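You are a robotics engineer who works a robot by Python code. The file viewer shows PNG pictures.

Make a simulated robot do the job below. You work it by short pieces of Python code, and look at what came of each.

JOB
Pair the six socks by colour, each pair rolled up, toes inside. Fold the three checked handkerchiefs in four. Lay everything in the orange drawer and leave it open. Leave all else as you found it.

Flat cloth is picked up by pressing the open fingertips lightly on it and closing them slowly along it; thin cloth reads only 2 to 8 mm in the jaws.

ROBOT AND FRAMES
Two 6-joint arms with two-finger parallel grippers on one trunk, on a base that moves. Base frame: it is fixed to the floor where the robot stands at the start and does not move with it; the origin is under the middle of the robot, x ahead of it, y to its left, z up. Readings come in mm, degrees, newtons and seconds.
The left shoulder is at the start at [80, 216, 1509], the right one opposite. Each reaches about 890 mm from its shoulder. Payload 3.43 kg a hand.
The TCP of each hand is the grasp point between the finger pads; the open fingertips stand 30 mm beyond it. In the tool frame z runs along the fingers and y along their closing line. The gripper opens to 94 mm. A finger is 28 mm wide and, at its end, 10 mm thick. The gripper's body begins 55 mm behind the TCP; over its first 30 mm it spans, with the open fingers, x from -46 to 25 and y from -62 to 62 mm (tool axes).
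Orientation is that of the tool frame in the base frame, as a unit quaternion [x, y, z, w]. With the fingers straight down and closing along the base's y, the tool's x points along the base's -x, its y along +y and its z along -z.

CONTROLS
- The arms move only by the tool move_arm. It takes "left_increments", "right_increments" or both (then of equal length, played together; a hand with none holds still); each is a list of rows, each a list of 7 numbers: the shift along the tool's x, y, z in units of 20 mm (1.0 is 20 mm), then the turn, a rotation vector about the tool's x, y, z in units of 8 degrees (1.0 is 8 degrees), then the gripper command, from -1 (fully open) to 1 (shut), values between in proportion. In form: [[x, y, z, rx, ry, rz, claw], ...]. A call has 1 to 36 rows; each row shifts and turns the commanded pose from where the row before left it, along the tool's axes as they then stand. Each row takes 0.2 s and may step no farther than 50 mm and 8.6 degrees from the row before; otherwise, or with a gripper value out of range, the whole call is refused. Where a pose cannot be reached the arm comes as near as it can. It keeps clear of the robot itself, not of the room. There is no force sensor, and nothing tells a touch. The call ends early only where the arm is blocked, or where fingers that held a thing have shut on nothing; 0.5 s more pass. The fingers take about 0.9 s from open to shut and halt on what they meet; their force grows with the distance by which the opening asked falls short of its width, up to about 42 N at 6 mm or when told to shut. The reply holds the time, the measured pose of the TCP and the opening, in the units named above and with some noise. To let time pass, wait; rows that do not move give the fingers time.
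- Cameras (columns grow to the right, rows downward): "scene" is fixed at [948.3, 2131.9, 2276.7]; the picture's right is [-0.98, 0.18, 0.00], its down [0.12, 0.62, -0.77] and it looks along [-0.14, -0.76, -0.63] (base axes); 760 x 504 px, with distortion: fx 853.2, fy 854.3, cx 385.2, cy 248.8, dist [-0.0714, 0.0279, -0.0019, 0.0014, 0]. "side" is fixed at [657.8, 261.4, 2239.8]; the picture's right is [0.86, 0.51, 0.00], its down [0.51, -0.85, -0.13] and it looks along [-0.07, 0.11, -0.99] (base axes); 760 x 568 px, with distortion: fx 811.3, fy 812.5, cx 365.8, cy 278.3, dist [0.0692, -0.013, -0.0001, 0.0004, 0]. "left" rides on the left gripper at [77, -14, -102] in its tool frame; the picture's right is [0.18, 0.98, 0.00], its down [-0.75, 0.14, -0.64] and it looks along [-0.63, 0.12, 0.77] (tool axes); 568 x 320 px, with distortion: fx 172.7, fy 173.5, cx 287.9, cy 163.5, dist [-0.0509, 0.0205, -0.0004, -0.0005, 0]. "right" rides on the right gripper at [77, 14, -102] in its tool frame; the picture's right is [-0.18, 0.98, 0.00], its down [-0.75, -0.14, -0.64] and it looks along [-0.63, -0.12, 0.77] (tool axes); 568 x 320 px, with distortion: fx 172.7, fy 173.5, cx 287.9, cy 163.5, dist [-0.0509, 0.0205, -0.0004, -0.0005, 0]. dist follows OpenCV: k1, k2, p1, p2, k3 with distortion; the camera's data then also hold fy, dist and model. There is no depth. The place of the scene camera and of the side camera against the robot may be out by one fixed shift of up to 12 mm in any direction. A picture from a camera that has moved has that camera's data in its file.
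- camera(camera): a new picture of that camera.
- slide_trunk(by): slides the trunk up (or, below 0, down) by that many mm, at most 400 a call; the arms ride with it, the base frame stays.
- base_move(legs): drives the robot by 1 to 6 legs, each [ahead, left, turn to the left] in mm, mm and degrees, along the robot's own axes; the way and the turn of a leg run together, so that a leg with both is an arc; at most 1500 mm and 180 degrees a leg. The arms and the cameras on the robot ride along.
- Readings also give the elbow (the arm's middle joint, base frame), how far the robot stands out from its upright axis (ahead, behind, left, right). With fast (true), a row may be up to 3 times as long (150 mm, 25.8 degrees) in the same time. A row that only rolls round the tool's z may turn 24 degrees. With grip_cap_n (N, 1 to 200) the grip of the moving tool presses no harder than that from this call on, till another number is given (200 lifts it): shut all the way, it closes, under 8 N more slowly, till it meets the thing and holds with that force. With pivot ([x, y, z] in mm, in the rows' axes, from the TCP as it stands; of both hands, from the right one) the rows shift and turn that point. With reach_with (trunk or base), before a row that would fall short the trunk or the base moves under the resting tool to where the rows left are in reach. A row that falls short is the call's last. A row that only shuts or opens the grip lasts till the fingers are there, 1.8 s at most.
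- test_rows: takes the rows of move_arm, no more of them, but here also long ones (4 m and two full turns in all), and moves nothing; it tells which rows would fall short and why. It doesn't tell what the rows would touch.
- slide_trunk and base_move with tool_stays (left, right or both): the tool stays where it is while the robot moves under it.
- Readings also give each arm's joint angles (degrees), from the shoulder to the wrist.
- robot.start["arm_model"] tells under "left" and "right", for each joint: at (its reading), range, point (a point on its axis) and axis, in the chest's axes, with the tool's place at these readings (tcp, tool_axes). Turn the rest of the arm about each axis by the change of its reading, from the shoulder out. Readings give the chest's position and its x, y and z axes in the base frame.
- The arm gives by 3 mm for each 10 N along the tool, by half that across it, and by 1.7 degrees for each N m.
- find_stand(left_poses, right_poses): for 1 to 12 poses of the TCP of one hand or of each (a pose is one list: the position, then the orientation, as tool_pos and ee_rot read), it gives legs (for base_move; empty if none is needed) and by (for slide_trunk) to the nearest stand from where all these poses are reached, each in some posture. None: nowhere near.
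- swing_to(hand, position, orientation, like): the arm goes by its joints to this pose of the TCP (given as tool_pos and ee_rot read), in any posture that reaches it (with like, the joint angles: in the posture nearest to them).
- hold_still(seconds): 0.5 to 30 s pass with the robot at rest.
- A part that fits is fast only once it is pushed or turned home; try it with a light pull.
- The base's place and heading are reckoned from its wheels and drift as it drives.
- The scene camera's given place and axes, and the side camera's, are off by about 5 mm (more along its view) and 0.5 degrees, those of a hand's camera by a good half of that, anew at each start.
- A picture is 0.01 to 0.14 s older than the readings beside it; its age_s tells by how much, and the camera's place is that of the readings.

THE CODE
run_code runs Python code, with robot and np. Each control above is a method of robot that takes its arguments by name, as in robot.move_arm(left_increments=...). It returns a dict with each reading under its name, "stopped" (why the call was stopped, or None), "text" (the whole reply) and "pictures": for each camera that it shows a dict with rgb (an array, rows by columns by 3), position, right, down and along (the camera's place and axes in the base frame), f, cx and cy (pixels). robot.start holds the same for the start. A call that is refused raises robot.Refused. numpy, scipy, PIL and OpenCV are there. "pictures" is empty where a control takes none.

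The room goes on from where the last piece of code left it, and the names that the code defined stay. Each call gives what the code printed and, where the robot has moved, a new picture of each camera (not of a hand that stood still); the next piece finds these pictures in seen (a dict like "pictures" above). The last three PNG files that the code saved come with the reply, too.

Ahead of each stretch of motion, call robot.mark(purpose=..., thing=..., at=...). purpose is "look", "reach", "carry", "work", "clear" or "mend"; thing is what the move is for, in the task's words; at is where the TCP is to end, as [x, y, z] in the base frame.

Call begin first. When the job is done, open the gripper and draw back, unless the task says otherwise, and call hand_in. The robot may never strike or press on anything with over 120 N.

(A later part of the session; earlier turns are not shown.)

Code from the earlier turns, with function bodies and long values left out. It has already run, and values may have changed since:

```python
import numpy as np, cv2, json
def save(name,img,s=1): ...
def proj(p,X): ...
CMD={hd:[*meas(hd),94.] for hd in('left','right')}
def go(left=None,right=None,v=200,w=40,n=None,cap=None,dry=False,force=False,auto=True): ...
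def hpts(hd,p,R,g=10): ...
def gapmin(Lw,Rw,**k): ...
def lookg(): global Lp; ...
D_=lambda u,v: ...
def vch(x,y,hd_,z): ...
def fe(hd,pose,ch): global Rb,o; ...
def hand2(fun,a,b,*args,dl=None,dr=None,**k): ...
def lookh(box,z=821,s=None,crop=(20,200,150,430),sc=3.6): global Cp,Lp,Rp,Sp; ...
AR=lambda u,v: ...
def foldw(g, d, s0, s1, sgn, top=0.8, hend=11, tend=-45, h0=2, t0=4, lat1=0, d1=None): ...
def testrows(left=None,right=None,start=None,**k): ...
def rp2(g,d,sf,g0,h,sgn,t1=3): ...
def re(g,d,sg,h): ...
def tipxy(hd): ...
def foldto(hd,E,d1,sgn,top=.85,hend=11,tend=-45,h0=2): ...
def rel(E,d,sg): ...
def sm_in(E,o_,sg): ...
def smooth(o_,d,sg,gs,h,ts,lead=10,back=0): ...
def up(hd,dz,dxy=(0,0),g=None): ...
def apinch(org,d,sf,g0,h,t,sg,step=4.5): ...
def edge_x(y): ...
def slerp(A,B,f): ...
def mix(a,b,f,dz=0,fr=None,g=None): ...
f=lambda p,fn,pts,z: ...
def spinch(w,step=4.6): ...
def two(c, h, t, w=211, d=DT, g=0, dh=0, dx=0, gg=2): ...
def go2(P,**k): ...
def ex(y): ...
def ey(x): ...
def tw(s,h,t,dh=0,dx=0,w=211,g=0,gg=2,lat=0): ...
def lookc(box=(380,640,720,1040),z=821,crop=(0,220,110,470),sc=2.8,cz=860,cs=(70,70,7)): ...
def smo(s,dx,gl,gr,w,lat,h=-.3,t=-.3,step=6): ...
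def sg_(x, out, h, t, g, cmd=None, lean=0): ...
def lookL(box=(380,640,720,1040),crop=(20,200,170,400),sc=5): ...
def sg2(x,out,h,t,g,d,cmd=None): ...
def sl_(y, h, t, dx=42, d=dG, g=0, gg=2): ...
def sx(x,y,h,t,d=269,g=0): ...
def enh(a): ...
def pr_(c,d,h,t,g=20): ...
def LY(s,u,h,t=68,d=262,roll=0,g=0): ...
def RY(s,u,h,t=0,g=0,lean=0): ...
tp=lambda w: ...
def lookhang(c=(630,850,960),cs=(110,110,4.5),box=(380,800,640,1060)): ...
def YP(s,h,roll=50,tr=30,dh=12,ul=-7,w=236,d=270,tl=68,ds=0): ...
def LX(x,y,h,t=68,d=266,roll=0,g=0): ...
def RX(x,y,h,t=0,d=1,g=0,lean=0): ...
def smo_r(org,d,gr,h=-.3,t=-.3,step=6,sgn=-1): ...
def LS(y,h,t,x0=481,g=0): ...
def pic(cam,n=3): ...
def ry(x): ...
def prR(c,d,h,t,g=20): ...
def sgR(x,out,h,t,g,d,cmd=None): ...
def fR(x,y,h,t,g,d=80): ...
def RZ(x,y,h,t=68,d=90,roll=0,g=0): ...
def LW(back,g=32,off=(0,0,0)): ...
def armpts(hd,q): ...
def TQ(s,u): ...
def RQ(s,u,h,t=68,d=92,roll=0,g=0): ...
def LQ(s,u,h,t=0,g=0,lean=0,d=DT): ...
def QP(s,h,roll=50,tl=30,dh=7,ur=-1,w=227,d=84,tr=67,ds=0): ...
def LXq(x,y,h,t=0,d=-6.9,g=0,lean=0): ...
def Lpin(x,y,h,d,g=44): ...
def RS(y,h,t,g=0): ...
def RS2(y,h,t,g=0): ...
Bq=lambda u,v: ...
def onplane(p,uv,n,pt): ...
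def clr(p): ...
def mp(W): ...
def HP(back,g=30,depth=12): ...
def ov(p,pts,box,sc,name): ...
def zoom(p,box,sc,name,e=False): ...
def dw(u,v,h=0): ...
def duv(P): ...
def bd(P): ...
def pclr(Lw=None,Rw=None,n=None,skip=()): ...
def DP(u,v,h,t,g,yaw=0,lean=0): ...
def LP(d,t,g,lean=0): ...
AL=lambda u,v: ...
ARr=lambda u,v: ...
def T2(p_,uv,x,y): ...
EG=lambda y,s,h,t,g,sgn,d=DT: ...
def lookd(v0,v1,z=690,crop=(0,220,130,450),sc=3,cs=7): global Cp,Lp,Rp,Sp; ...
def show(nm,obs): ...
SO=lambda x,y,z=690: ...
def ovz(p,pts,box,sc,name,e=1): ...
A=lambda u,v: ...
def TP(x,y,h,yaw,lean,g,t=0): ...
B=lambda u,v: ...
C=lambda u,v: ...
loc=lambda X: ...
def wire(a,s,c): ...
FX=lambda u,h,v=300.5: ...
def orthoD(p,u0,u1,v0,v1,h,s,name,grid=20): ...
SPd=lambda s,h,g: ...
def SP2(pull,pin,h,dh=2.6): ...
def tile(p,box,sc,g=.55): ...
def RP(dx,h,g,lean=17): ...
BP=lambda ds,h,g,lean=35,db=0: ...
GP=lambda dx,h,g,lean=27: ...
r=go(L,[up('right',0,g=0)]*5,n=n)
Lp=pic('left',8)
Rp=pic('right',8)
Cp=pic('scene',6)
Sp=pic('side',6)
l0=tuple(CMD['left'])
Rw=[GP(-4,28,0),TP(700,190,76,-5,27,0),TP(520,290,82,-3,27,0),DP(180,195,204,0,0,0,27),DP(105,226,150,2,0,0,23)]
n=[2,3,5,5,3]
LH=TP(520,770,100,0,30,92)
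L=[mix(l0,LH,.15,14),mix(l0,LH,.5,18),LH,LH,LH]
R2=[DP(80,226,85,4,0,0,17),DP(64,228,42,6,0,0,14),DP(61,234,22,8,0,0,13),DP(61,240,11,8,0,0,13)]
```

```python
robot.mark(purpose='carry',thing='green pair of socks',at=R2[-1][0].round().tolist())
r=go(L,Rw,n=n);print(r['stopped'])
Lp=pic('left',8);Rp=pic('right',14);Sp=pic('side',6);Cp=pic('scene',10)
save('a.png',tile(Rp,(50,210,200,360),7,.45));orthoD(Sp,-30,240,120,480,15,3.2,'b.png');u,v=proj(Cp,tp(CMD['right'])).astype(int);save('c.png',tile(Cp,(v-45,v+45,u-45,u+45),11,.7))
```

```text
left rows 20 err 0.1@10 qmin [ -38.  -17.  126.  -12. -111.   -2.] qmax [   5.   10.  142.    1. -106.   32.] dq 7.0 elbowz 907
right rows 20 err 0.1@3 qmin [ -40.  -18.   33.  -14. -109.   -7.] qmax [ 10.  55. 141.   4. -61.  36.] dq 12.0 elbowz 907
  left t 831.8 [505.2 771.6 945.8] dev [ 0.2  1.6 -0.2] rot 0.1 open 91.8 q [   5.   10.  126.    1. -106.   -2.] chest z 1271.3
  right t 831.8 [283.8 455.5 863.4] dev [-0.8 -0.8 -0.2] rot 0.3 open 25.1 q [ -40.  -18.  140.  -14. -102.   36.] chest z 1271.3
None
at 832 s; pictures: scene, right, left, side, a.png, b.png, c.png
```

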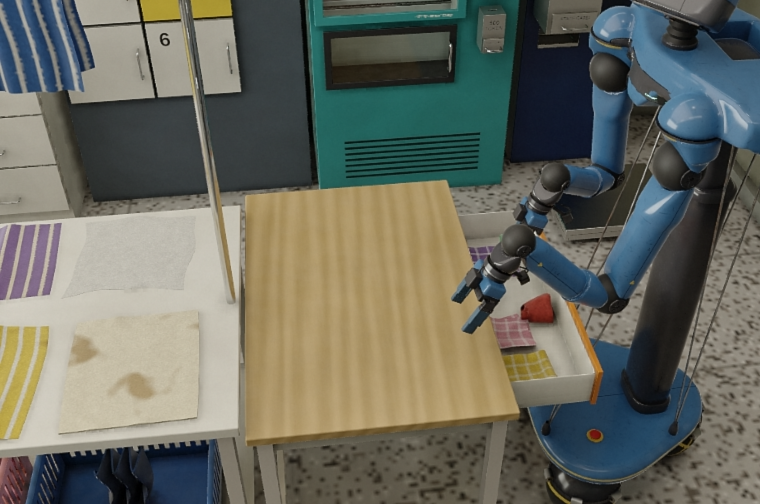

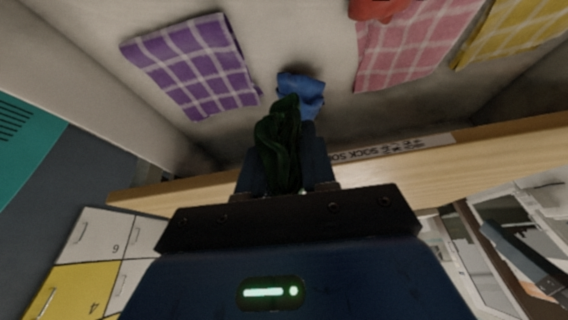

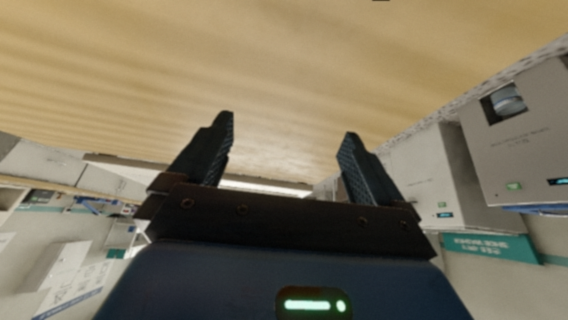

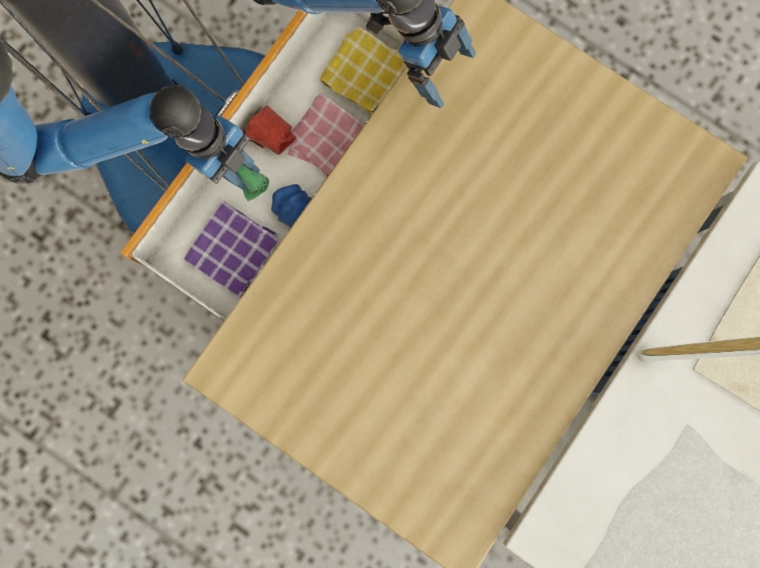

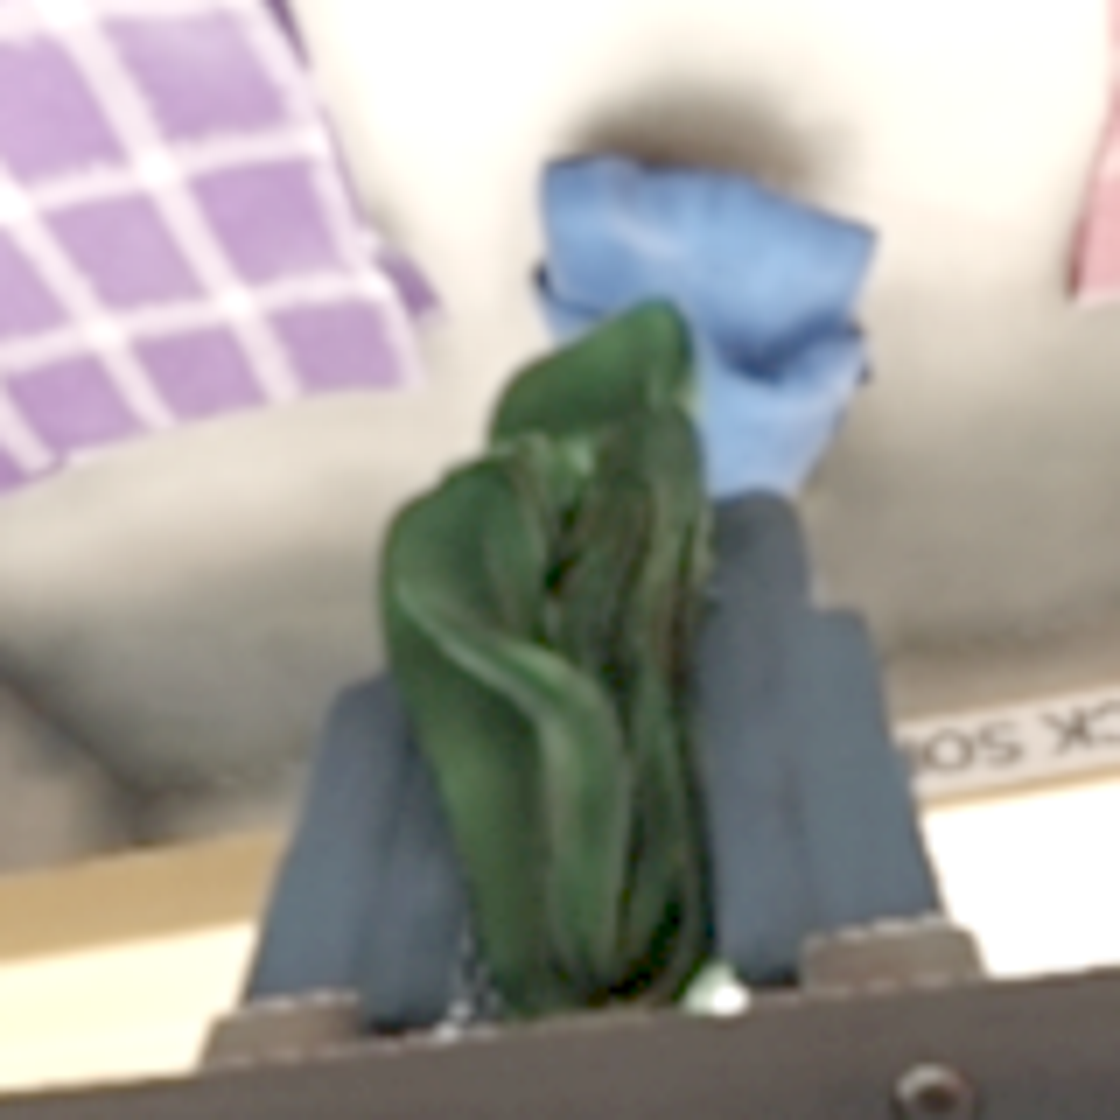

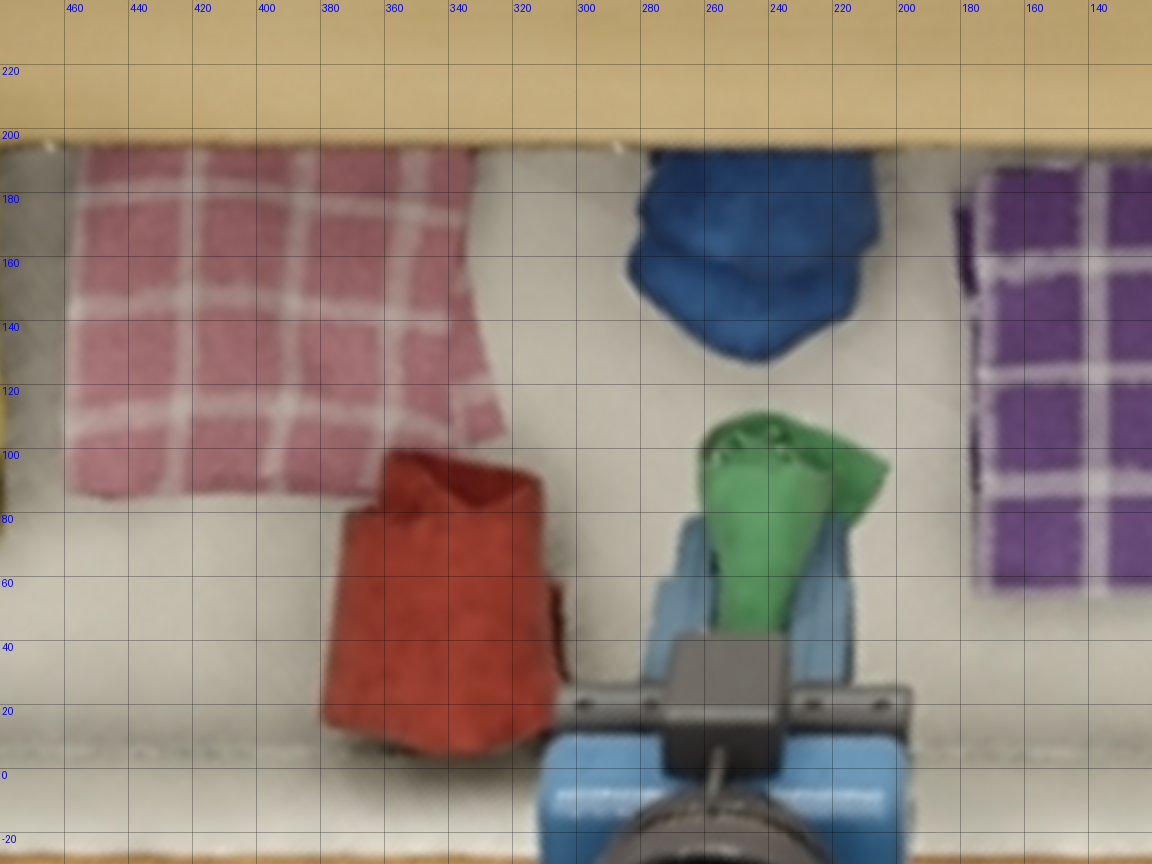

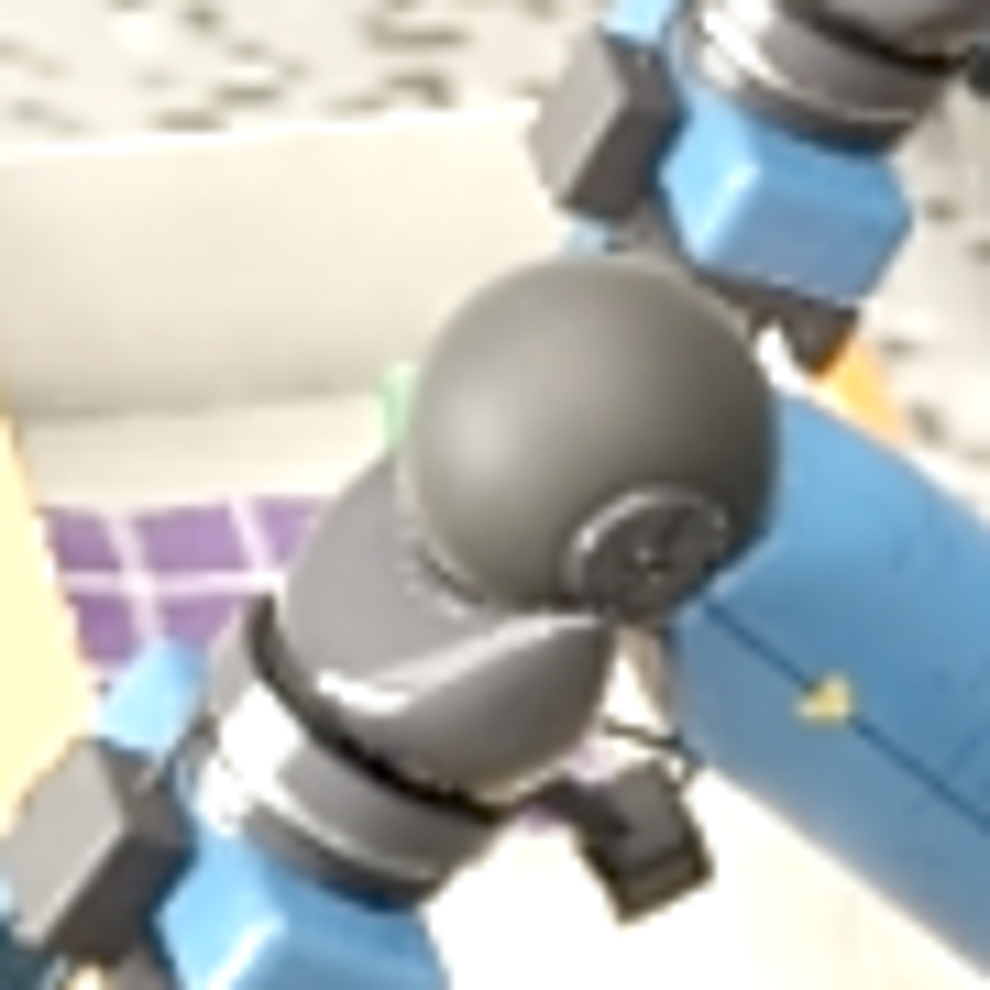

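```python
Rp=pic('right',4);Sp=pic('side',4);Cp=pic('scene',4)
save('a.png',Rp['rgb'],2)
orthoD(Sp,-30,260,0,660,5,1.8,'b.png')
uv=proj(Cp,np.array([dw(u,v,h) for u in(-20,250) for v in(100,400) for h in(0,220)]));u0,w0=np.maximum(uv.min(0),0).astype(int);u1,w1=uv.max(0).astype(int)
cr=Cp['rgb'][w0:w1,u0:u1];s_=1000/max(cr.shape[:2]);save('c.png',cr,s_)
R2=[DP(80,220,85,4,0,0,17),DP(64,221,42,6,0,0,14),DP(61,229,22,8,0,0,13),DP(61,238,11,8,0,0,13)]
pclr(None,R2,n=[2,2,2,2])
testrows(None,R2,n=[2,2,2,2])
```

```text
right {'front': (10, 7), 'rwall': (153, 3), 'lwall': (344, 7), 'top': (111, 0), 'apron': (129, 0), 'floor': (6, 7), 'handle': (60, 7)}
8 every row is in reach
at 832 s; pictures: scene, side, a.png, b.png, c.png
```

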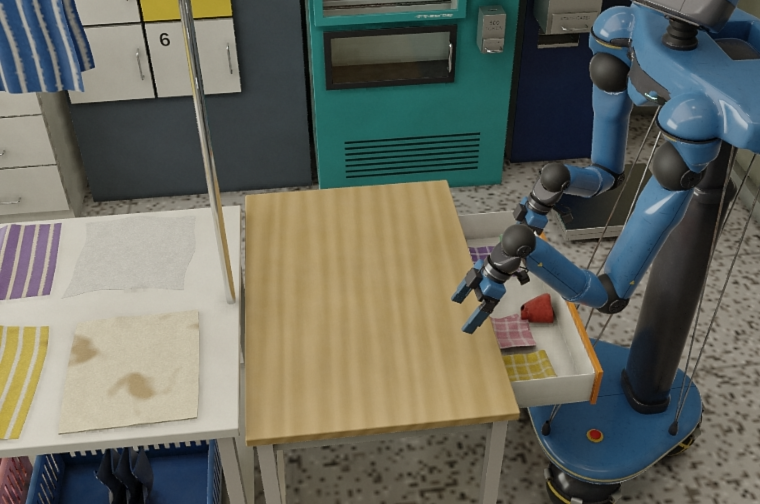

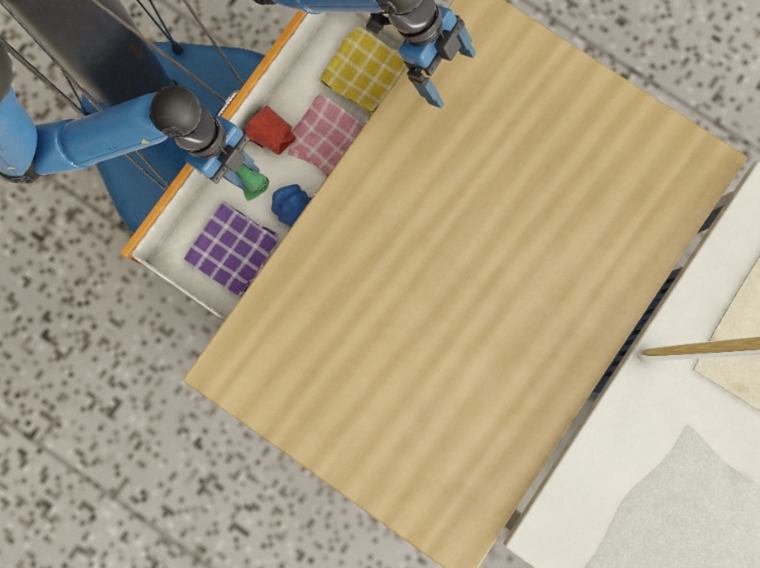

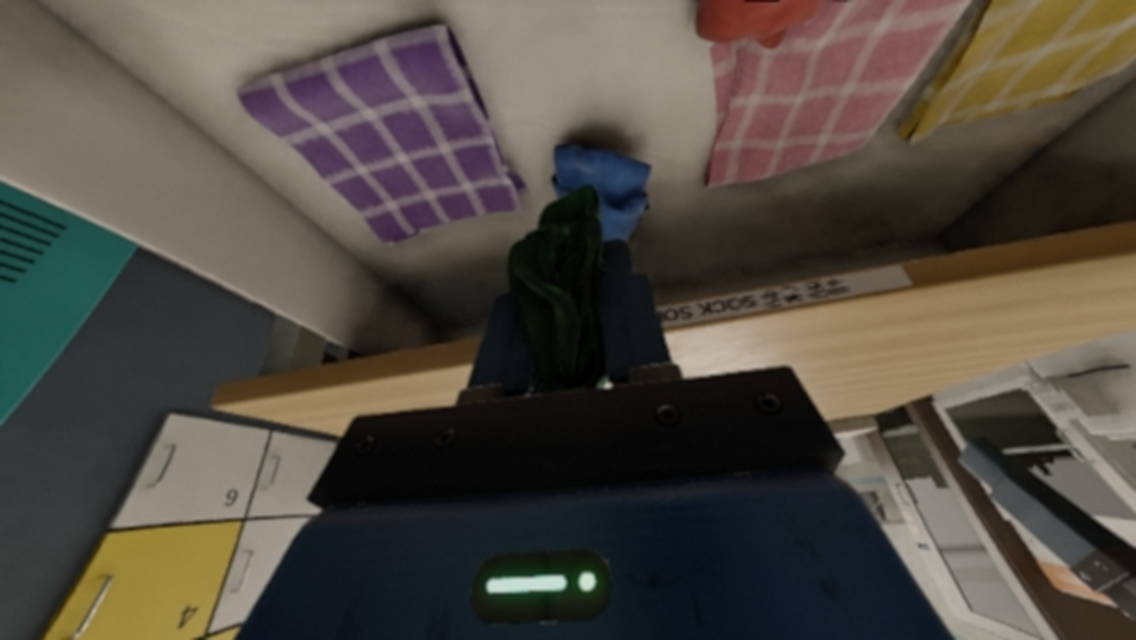

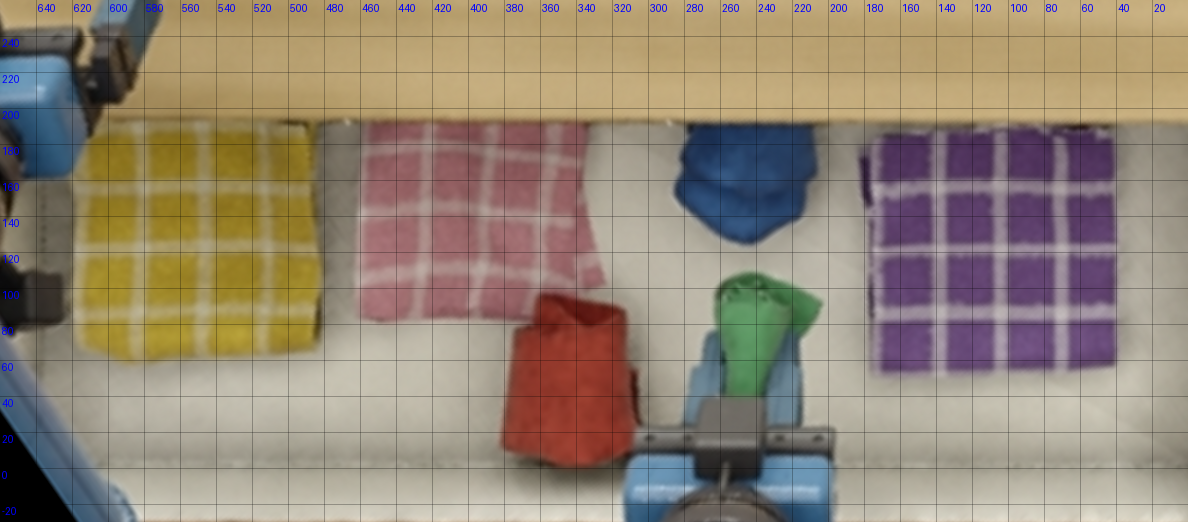

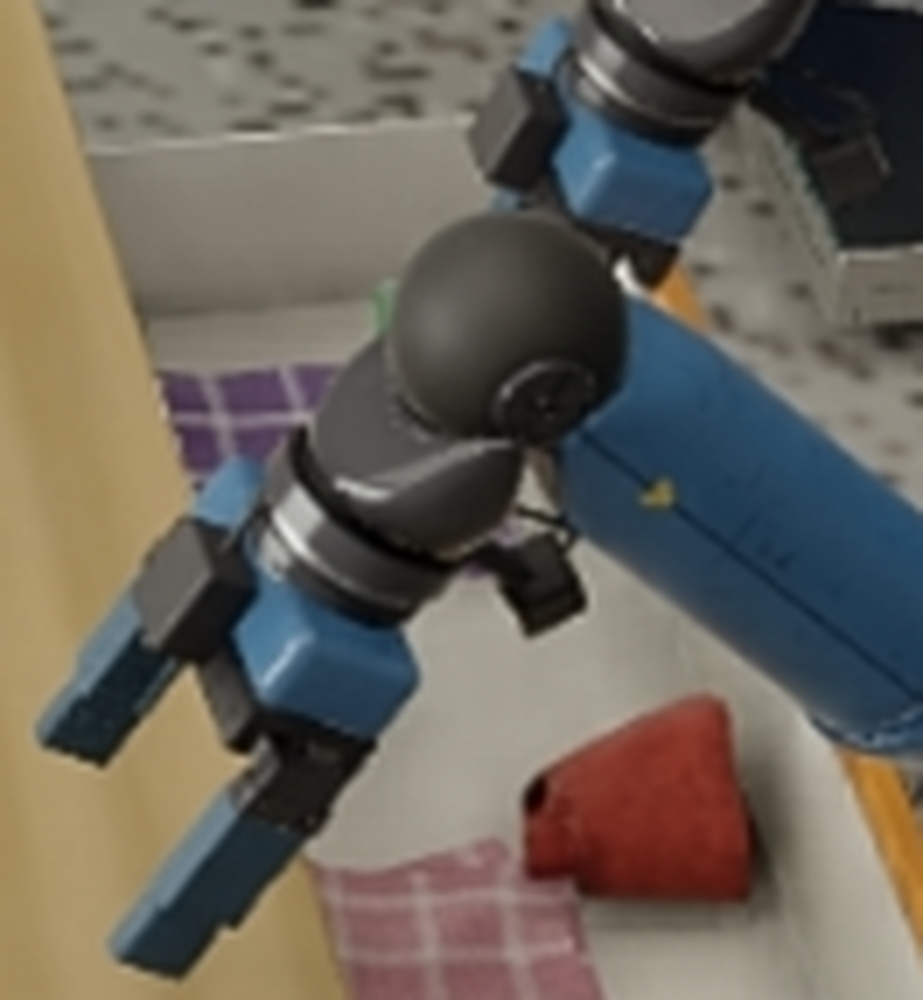

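```python
robot.mark(purpose='carry',thing='green pair of socks',at=R2[-1][0].round(0).tolist())
r=go(None,R2,n=[2,2,2,2],auto=False)
print(r['text'][:700] if isinstance(r,dict) else r)
Rp=pic('right',4);Sp=pic('side',4);Cp=pic('scene',4)
save('a.png',tile(Rp,(20,220,170,410),4.5,.5))
orthoD(Sp,-30,220,100,420,20,3,'b.png')
```

```text
right rows 8 err 0.3@4 qmin [-38. -26. 121. -10. -99.  36.] qmax [-36. -20. 137.  -2. -81.  40.] dq 6.0 elbowz 919
  right t 833.8 [245.8 467.1 726.5] dev [-0.3 -0.3  0.6] rot 0.3 open 24.9 q [-38. -25. 121.  -2. -81.  39.] chest z 1271.3
clock: 833.8
left_tool_pos: [505.0, 771.6, 945.9]
left_ee_rot: [0.001, 0.966, 0.0, 0.258]
left_opening: 91.8
left_joint angles: [5.1, 10.1, 0.0, 126.0, 1.3, -106.1, -1.8]
left_elbow: [156.0, 761.0, 921.0]
right_tool_pos: [245.8, 467.1, 726.5]
right_ee_rot: [0.034, 0.991, 0.067, 0.115]
right_opening: 24.9
right_joint angles: [-38.1, -25.2, 0.0, 121.3, -1.9, -80.8, 39.4]
right_elbow: [-63.0, 256.0, 928.0]
right joints allow a turn about the tool's z of: [130.0, -210.0]
trunk travel left (down, up): [-603.0, 237.0]
robot x, y, heading: [-35.0, 546.0, -2.5]
stands out: [560.0, 360.0, 340.0, 360.0]
chest position: [-33.7, 545.5, 1271.3]
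chest axes: [[0.9989, -0.0471, -0.0001], [0.0471, 0.9989, 0.
at 836 s; pictures: scene, right, side, a.png, b.png
```

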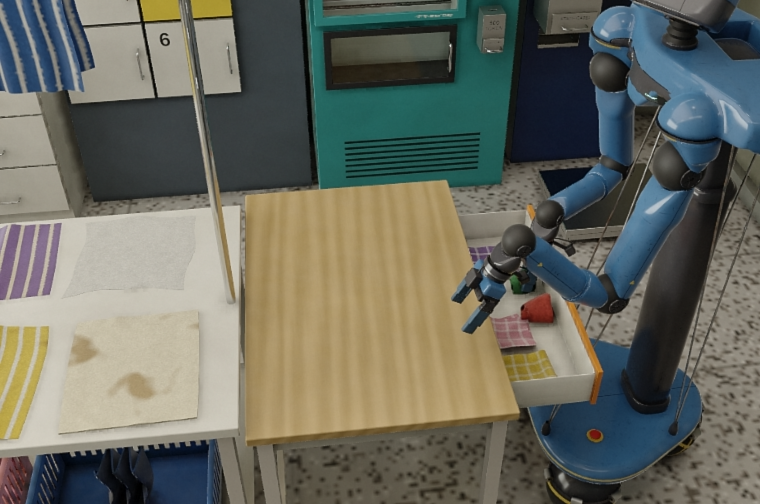

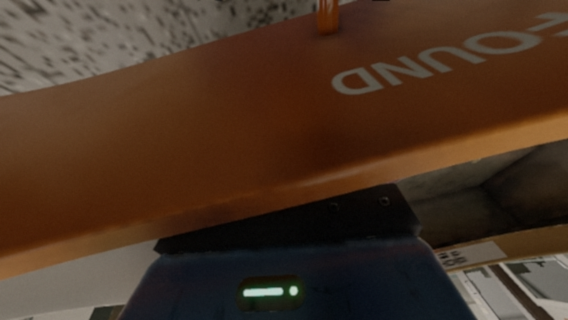

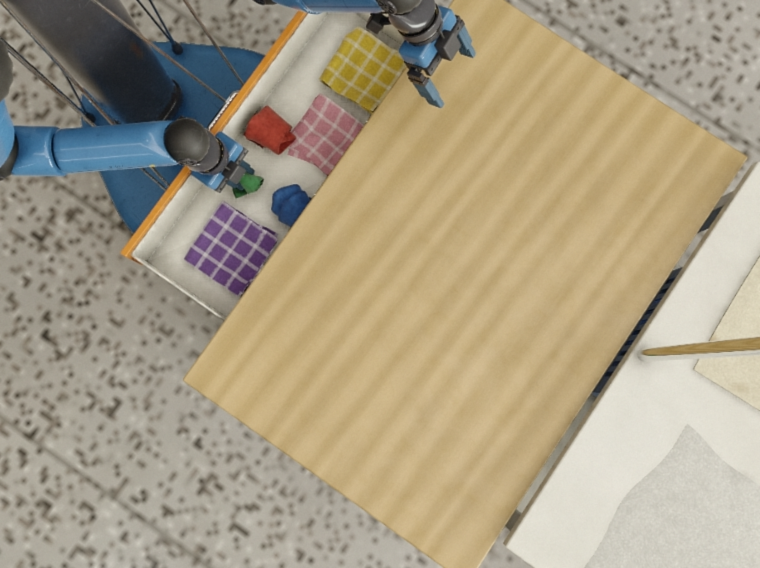

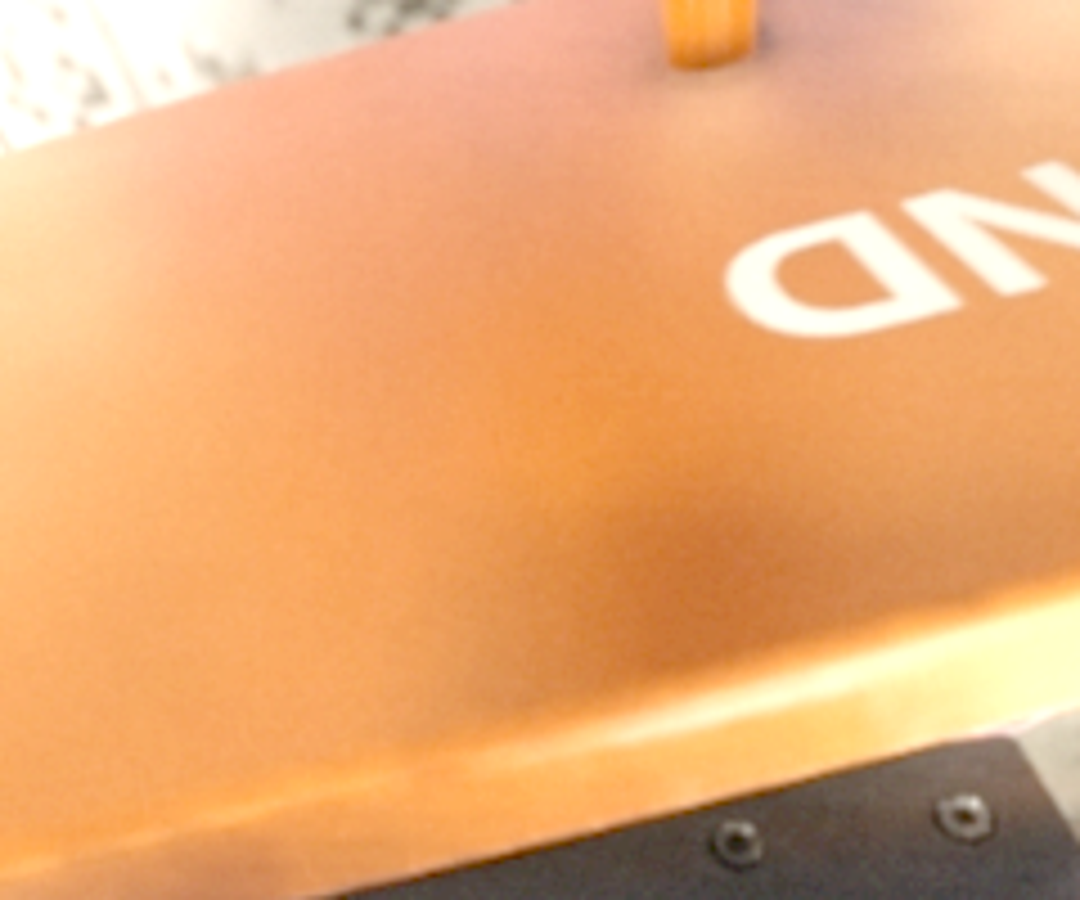

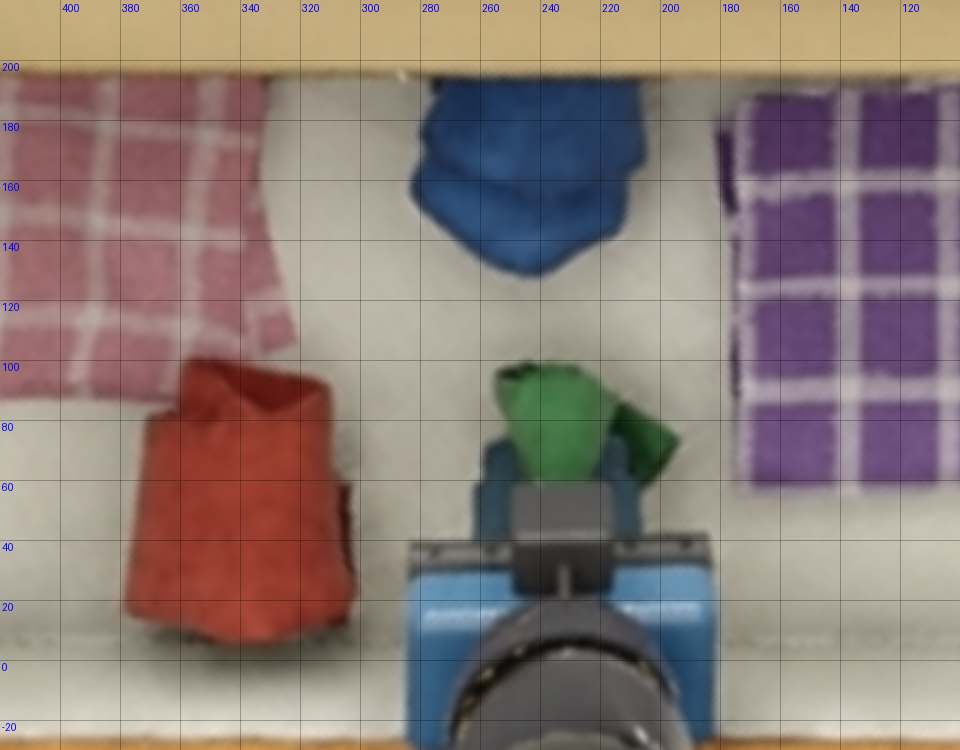

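```python
CMD['right'][2]=25
R3=[DP(61,238,12,8,46,0,13),DP(61,237,16,7,66,0,13),DP(62,236,24,4,84,0,13),DP(66,236,72,1,88,0,14),DP(95,215,145,0,90,0,22)]
N3=[2,2,2,3,3]
pclr(None,R3,n=N3);testrows(None,R3,n=N3)
robot.mark(purpose='clear',thing='green pair of socks',at=R3[-1][0].round(0).tolist())
r=go(None,R3,n=N3,auto=False)
Rp=pic('right',4);Sp=pic('side',4);Cp=pic('scene',4)
save('a.png',tile(Rp,(0,200,150,430),4,.7))
orthoD(Sp,-30,220,100,420,20,3,'b.png')
```

```text
right {'front': (10, 0), 'rwall': (162, 0), 'lwall': (340, 7), 'top': (112, 11), 'apron': (134, 11), 'floor': (4, 1), 'handle': (57, 0)}
12 every row is in reach
right rows 12 err 0.3@6 qmin [ -43.  -25.  121.  -15. -103.   35.] qmax [-38. -20. 140.  -2. -81.  42.] dq 4.0 elbowz 918
  right t 839.0 [274.5 445.8 859.4] dev [ 0.  -1.   0.6] rot 0.2 open 90.0 q [ -40.  -20.  141.  -15. -104.   35.] chest z 1271.3
at 839 s; pictures: scene, right, side, a.png, b.png
```

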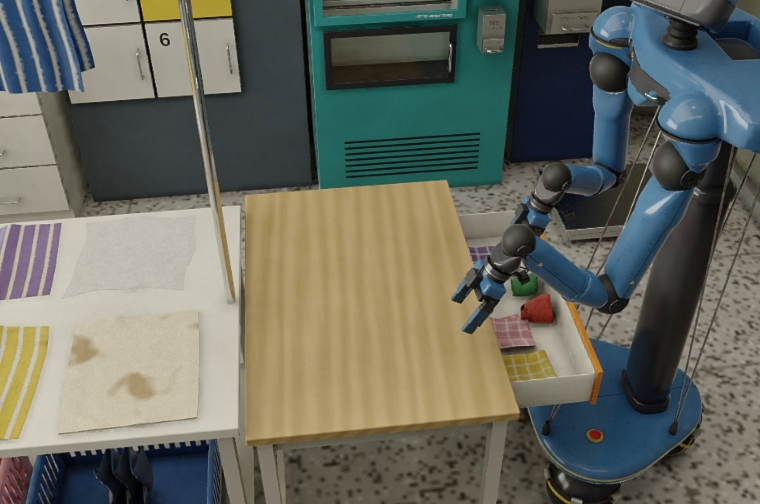

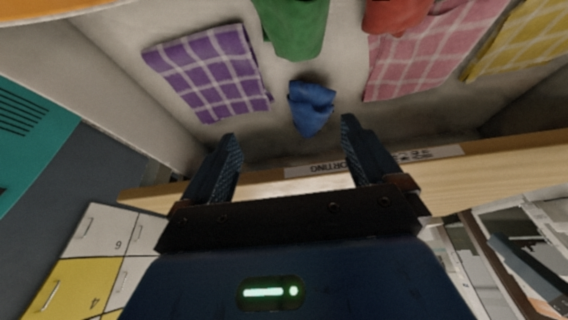

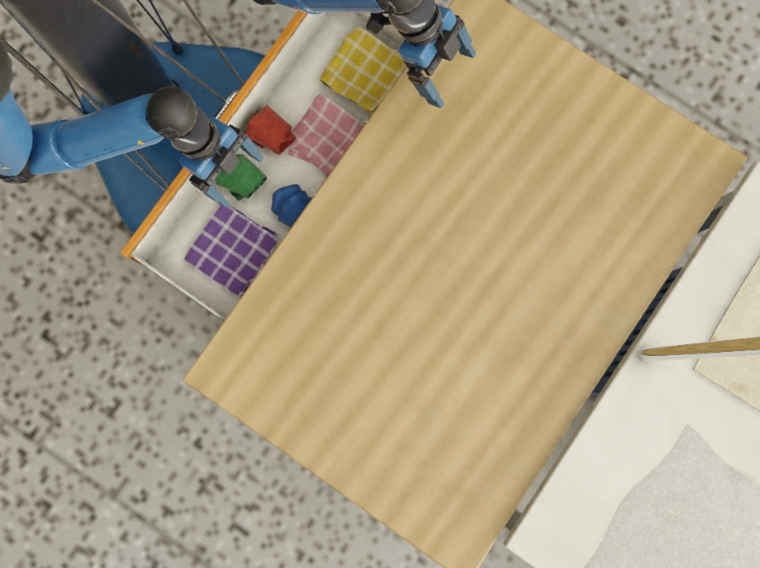

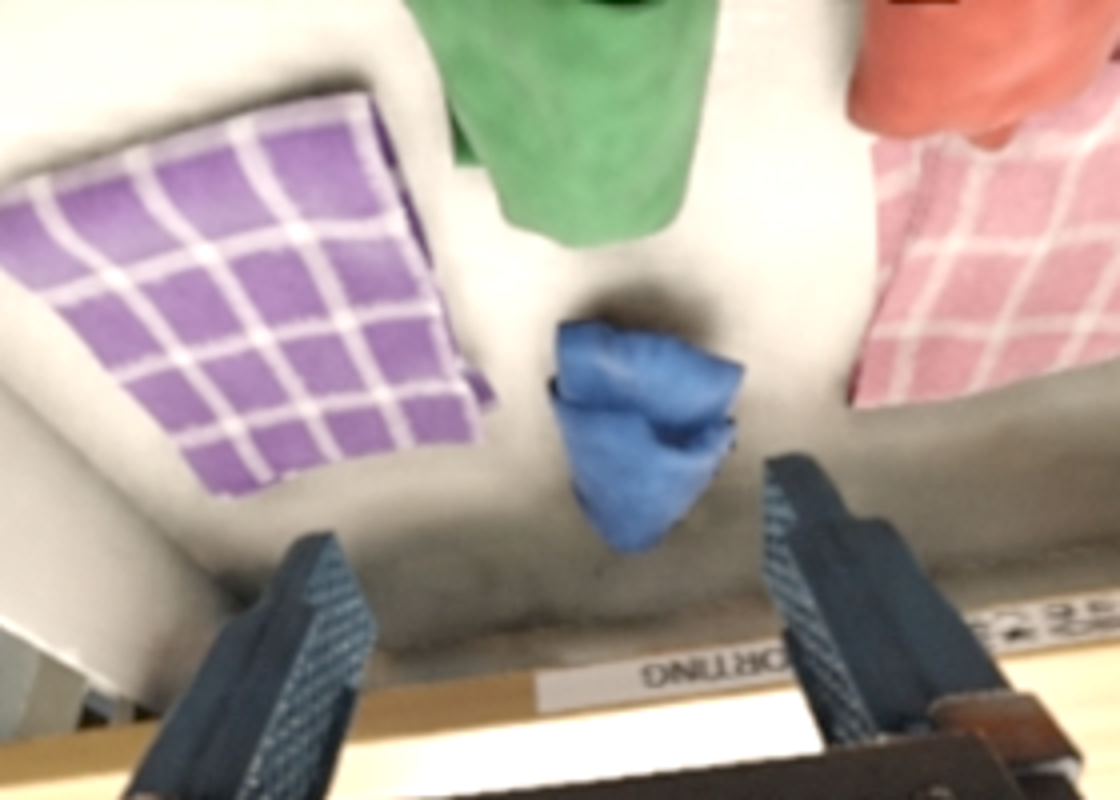

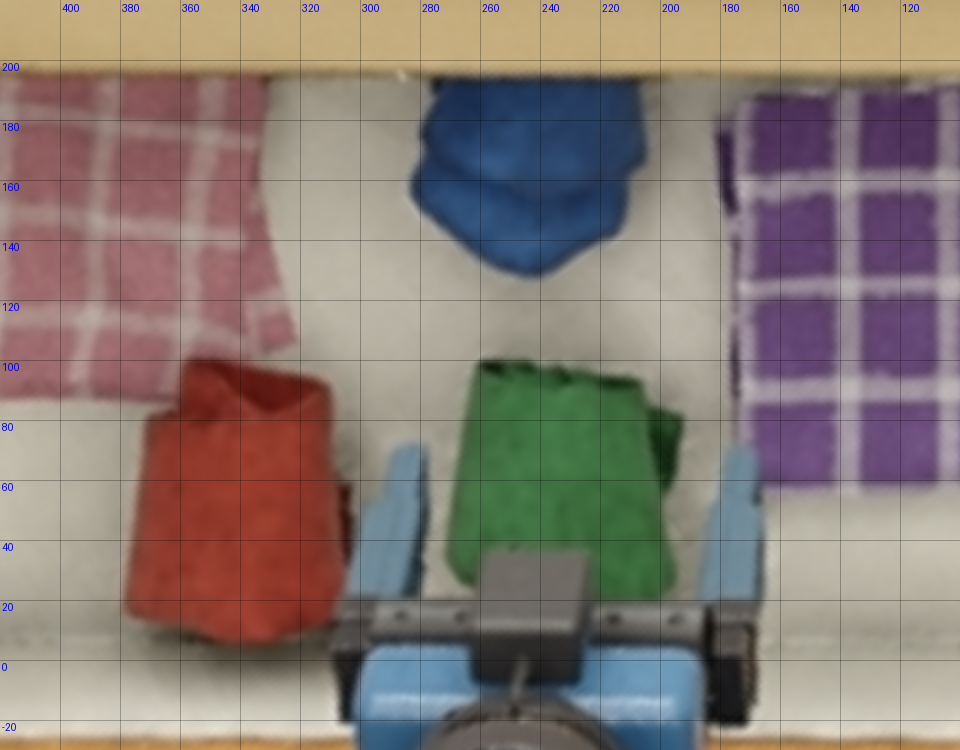

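```python
R4=[DP(150,170,195,0,92,0,27),TP(500,310,100,0,30,92)]
pclr(None,R4);testrows(None,R4)
go(None,R4,dry=True)
print(R4[0][0],R4[1][0])
```

```text
right {'front': (102, 0), 'rwall': (137, 5), 'lwall': (373, 0), 'top': (76, 4), 'apron': (100, 4), 'floor': (150, 0), 'handle': (155, 0)}
8 every row is in reach
right rows 8 err 0.1@4 qmin [ -38.  -19.  126.  -15. -108.   -2.] qmax [  -0.   10.  145.    1. -103.   33.] dq 7.0 elbowz 908
[324.4 398.9 907.7] [485. 310. 946.]
at 839 s; pictures: scene, side
```

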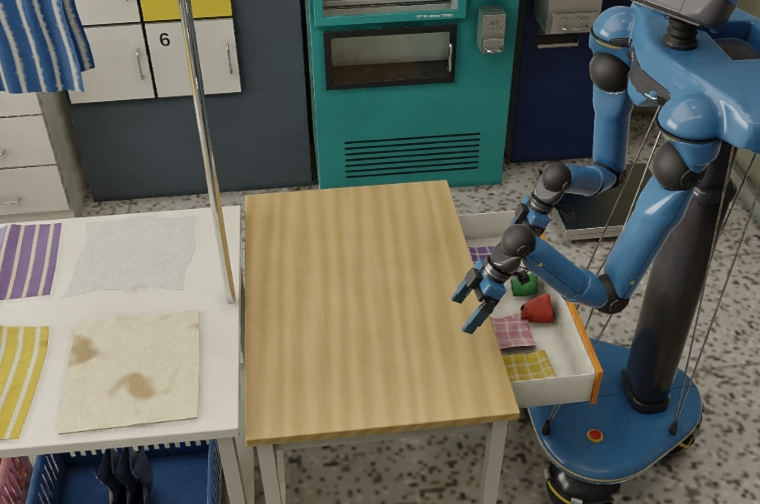

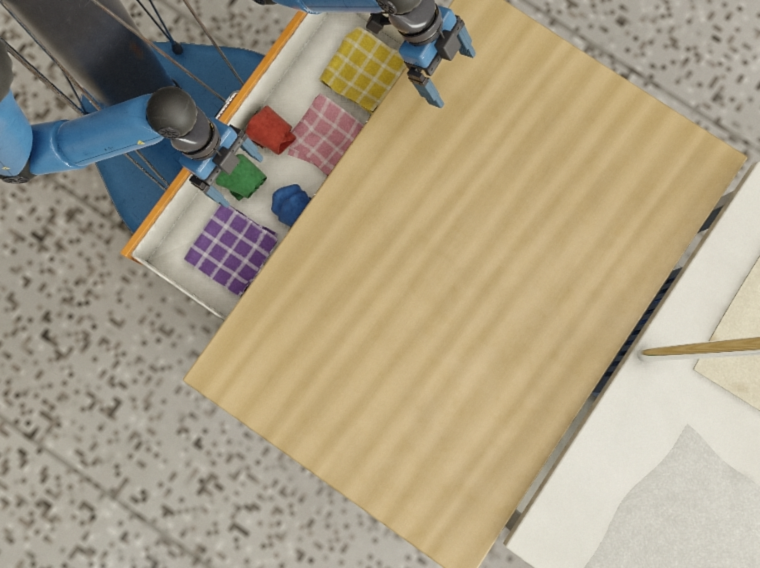

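```python
Rp=pic('right',10)
save('a.png',tile(Rp,(65,150,270,350),12,.8))
Sp=pic('side',8)
orthoD(Sp,100,220,180,320,25,7,'b.png')
```

```text
at 839 s; pictures: a.png, b.png
```

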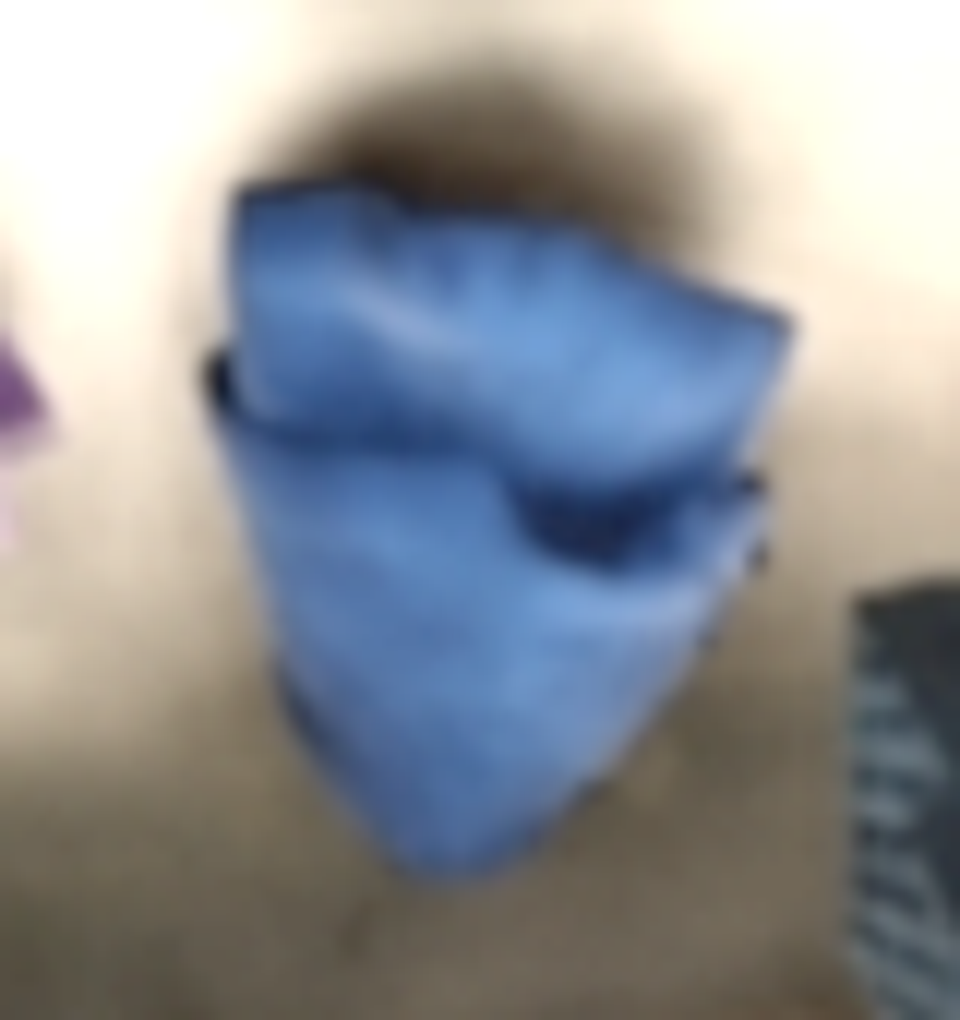

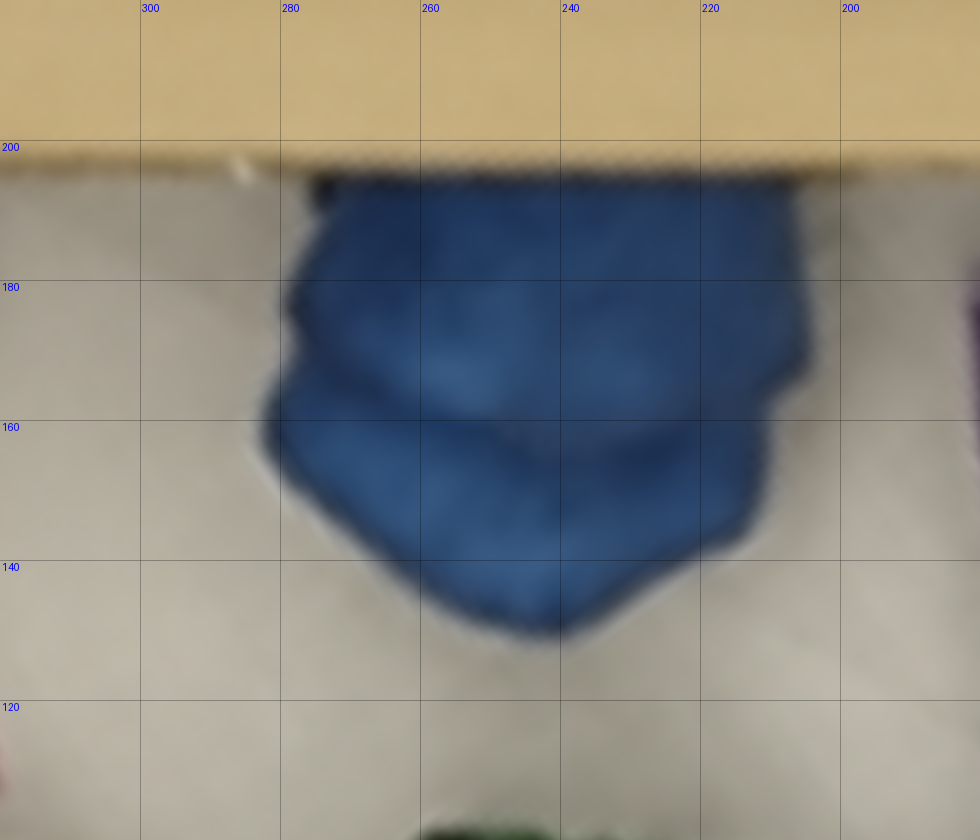

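```python
robot.mark(purpose='clear',thing='orange drawer',at=R4[-1][0].round(0).tolist())
r=go(None,R4)
Rp=pic('right',4);Sp=pic('side',6);Cp=pic('scene',6)
save('a.png',Rp['rgb'],2)
orthoD(Sp,-40,260,-20,680,10,1.9,'b.png')
uv=proj(Cp,np.array([dw(u,v,h) for u in(-30,250) for v in(-10,680) for h in(0,120)]));u0,w0=np.maximum(uv.min(0),0).astype(int);u1,w1=uv.max(0).astype(int)
cr=Cp['rgb'][w0:w1,u0:u1];s_=1000/max(cr.shape[:2]);save('c.png',cr,s_)
```

```text
right rows 8 err 0.1@4 qmin [ -38.  -19.  126.  -15. -108.   -2.] qmax [  -0.   10.  145.    1. -103.   33.] dq 7.0 elbowz 908
  right t 841.3 [484.4 308.5 946.3] dev [-0.6 -1.5  0.3] rot 0.2 open 90.0 q [   0.   10.  126.    2. -106.   -2.] chest z 1271.3
at 841 s; pictures: scene, right, side, a.png, b.png, c.png
```

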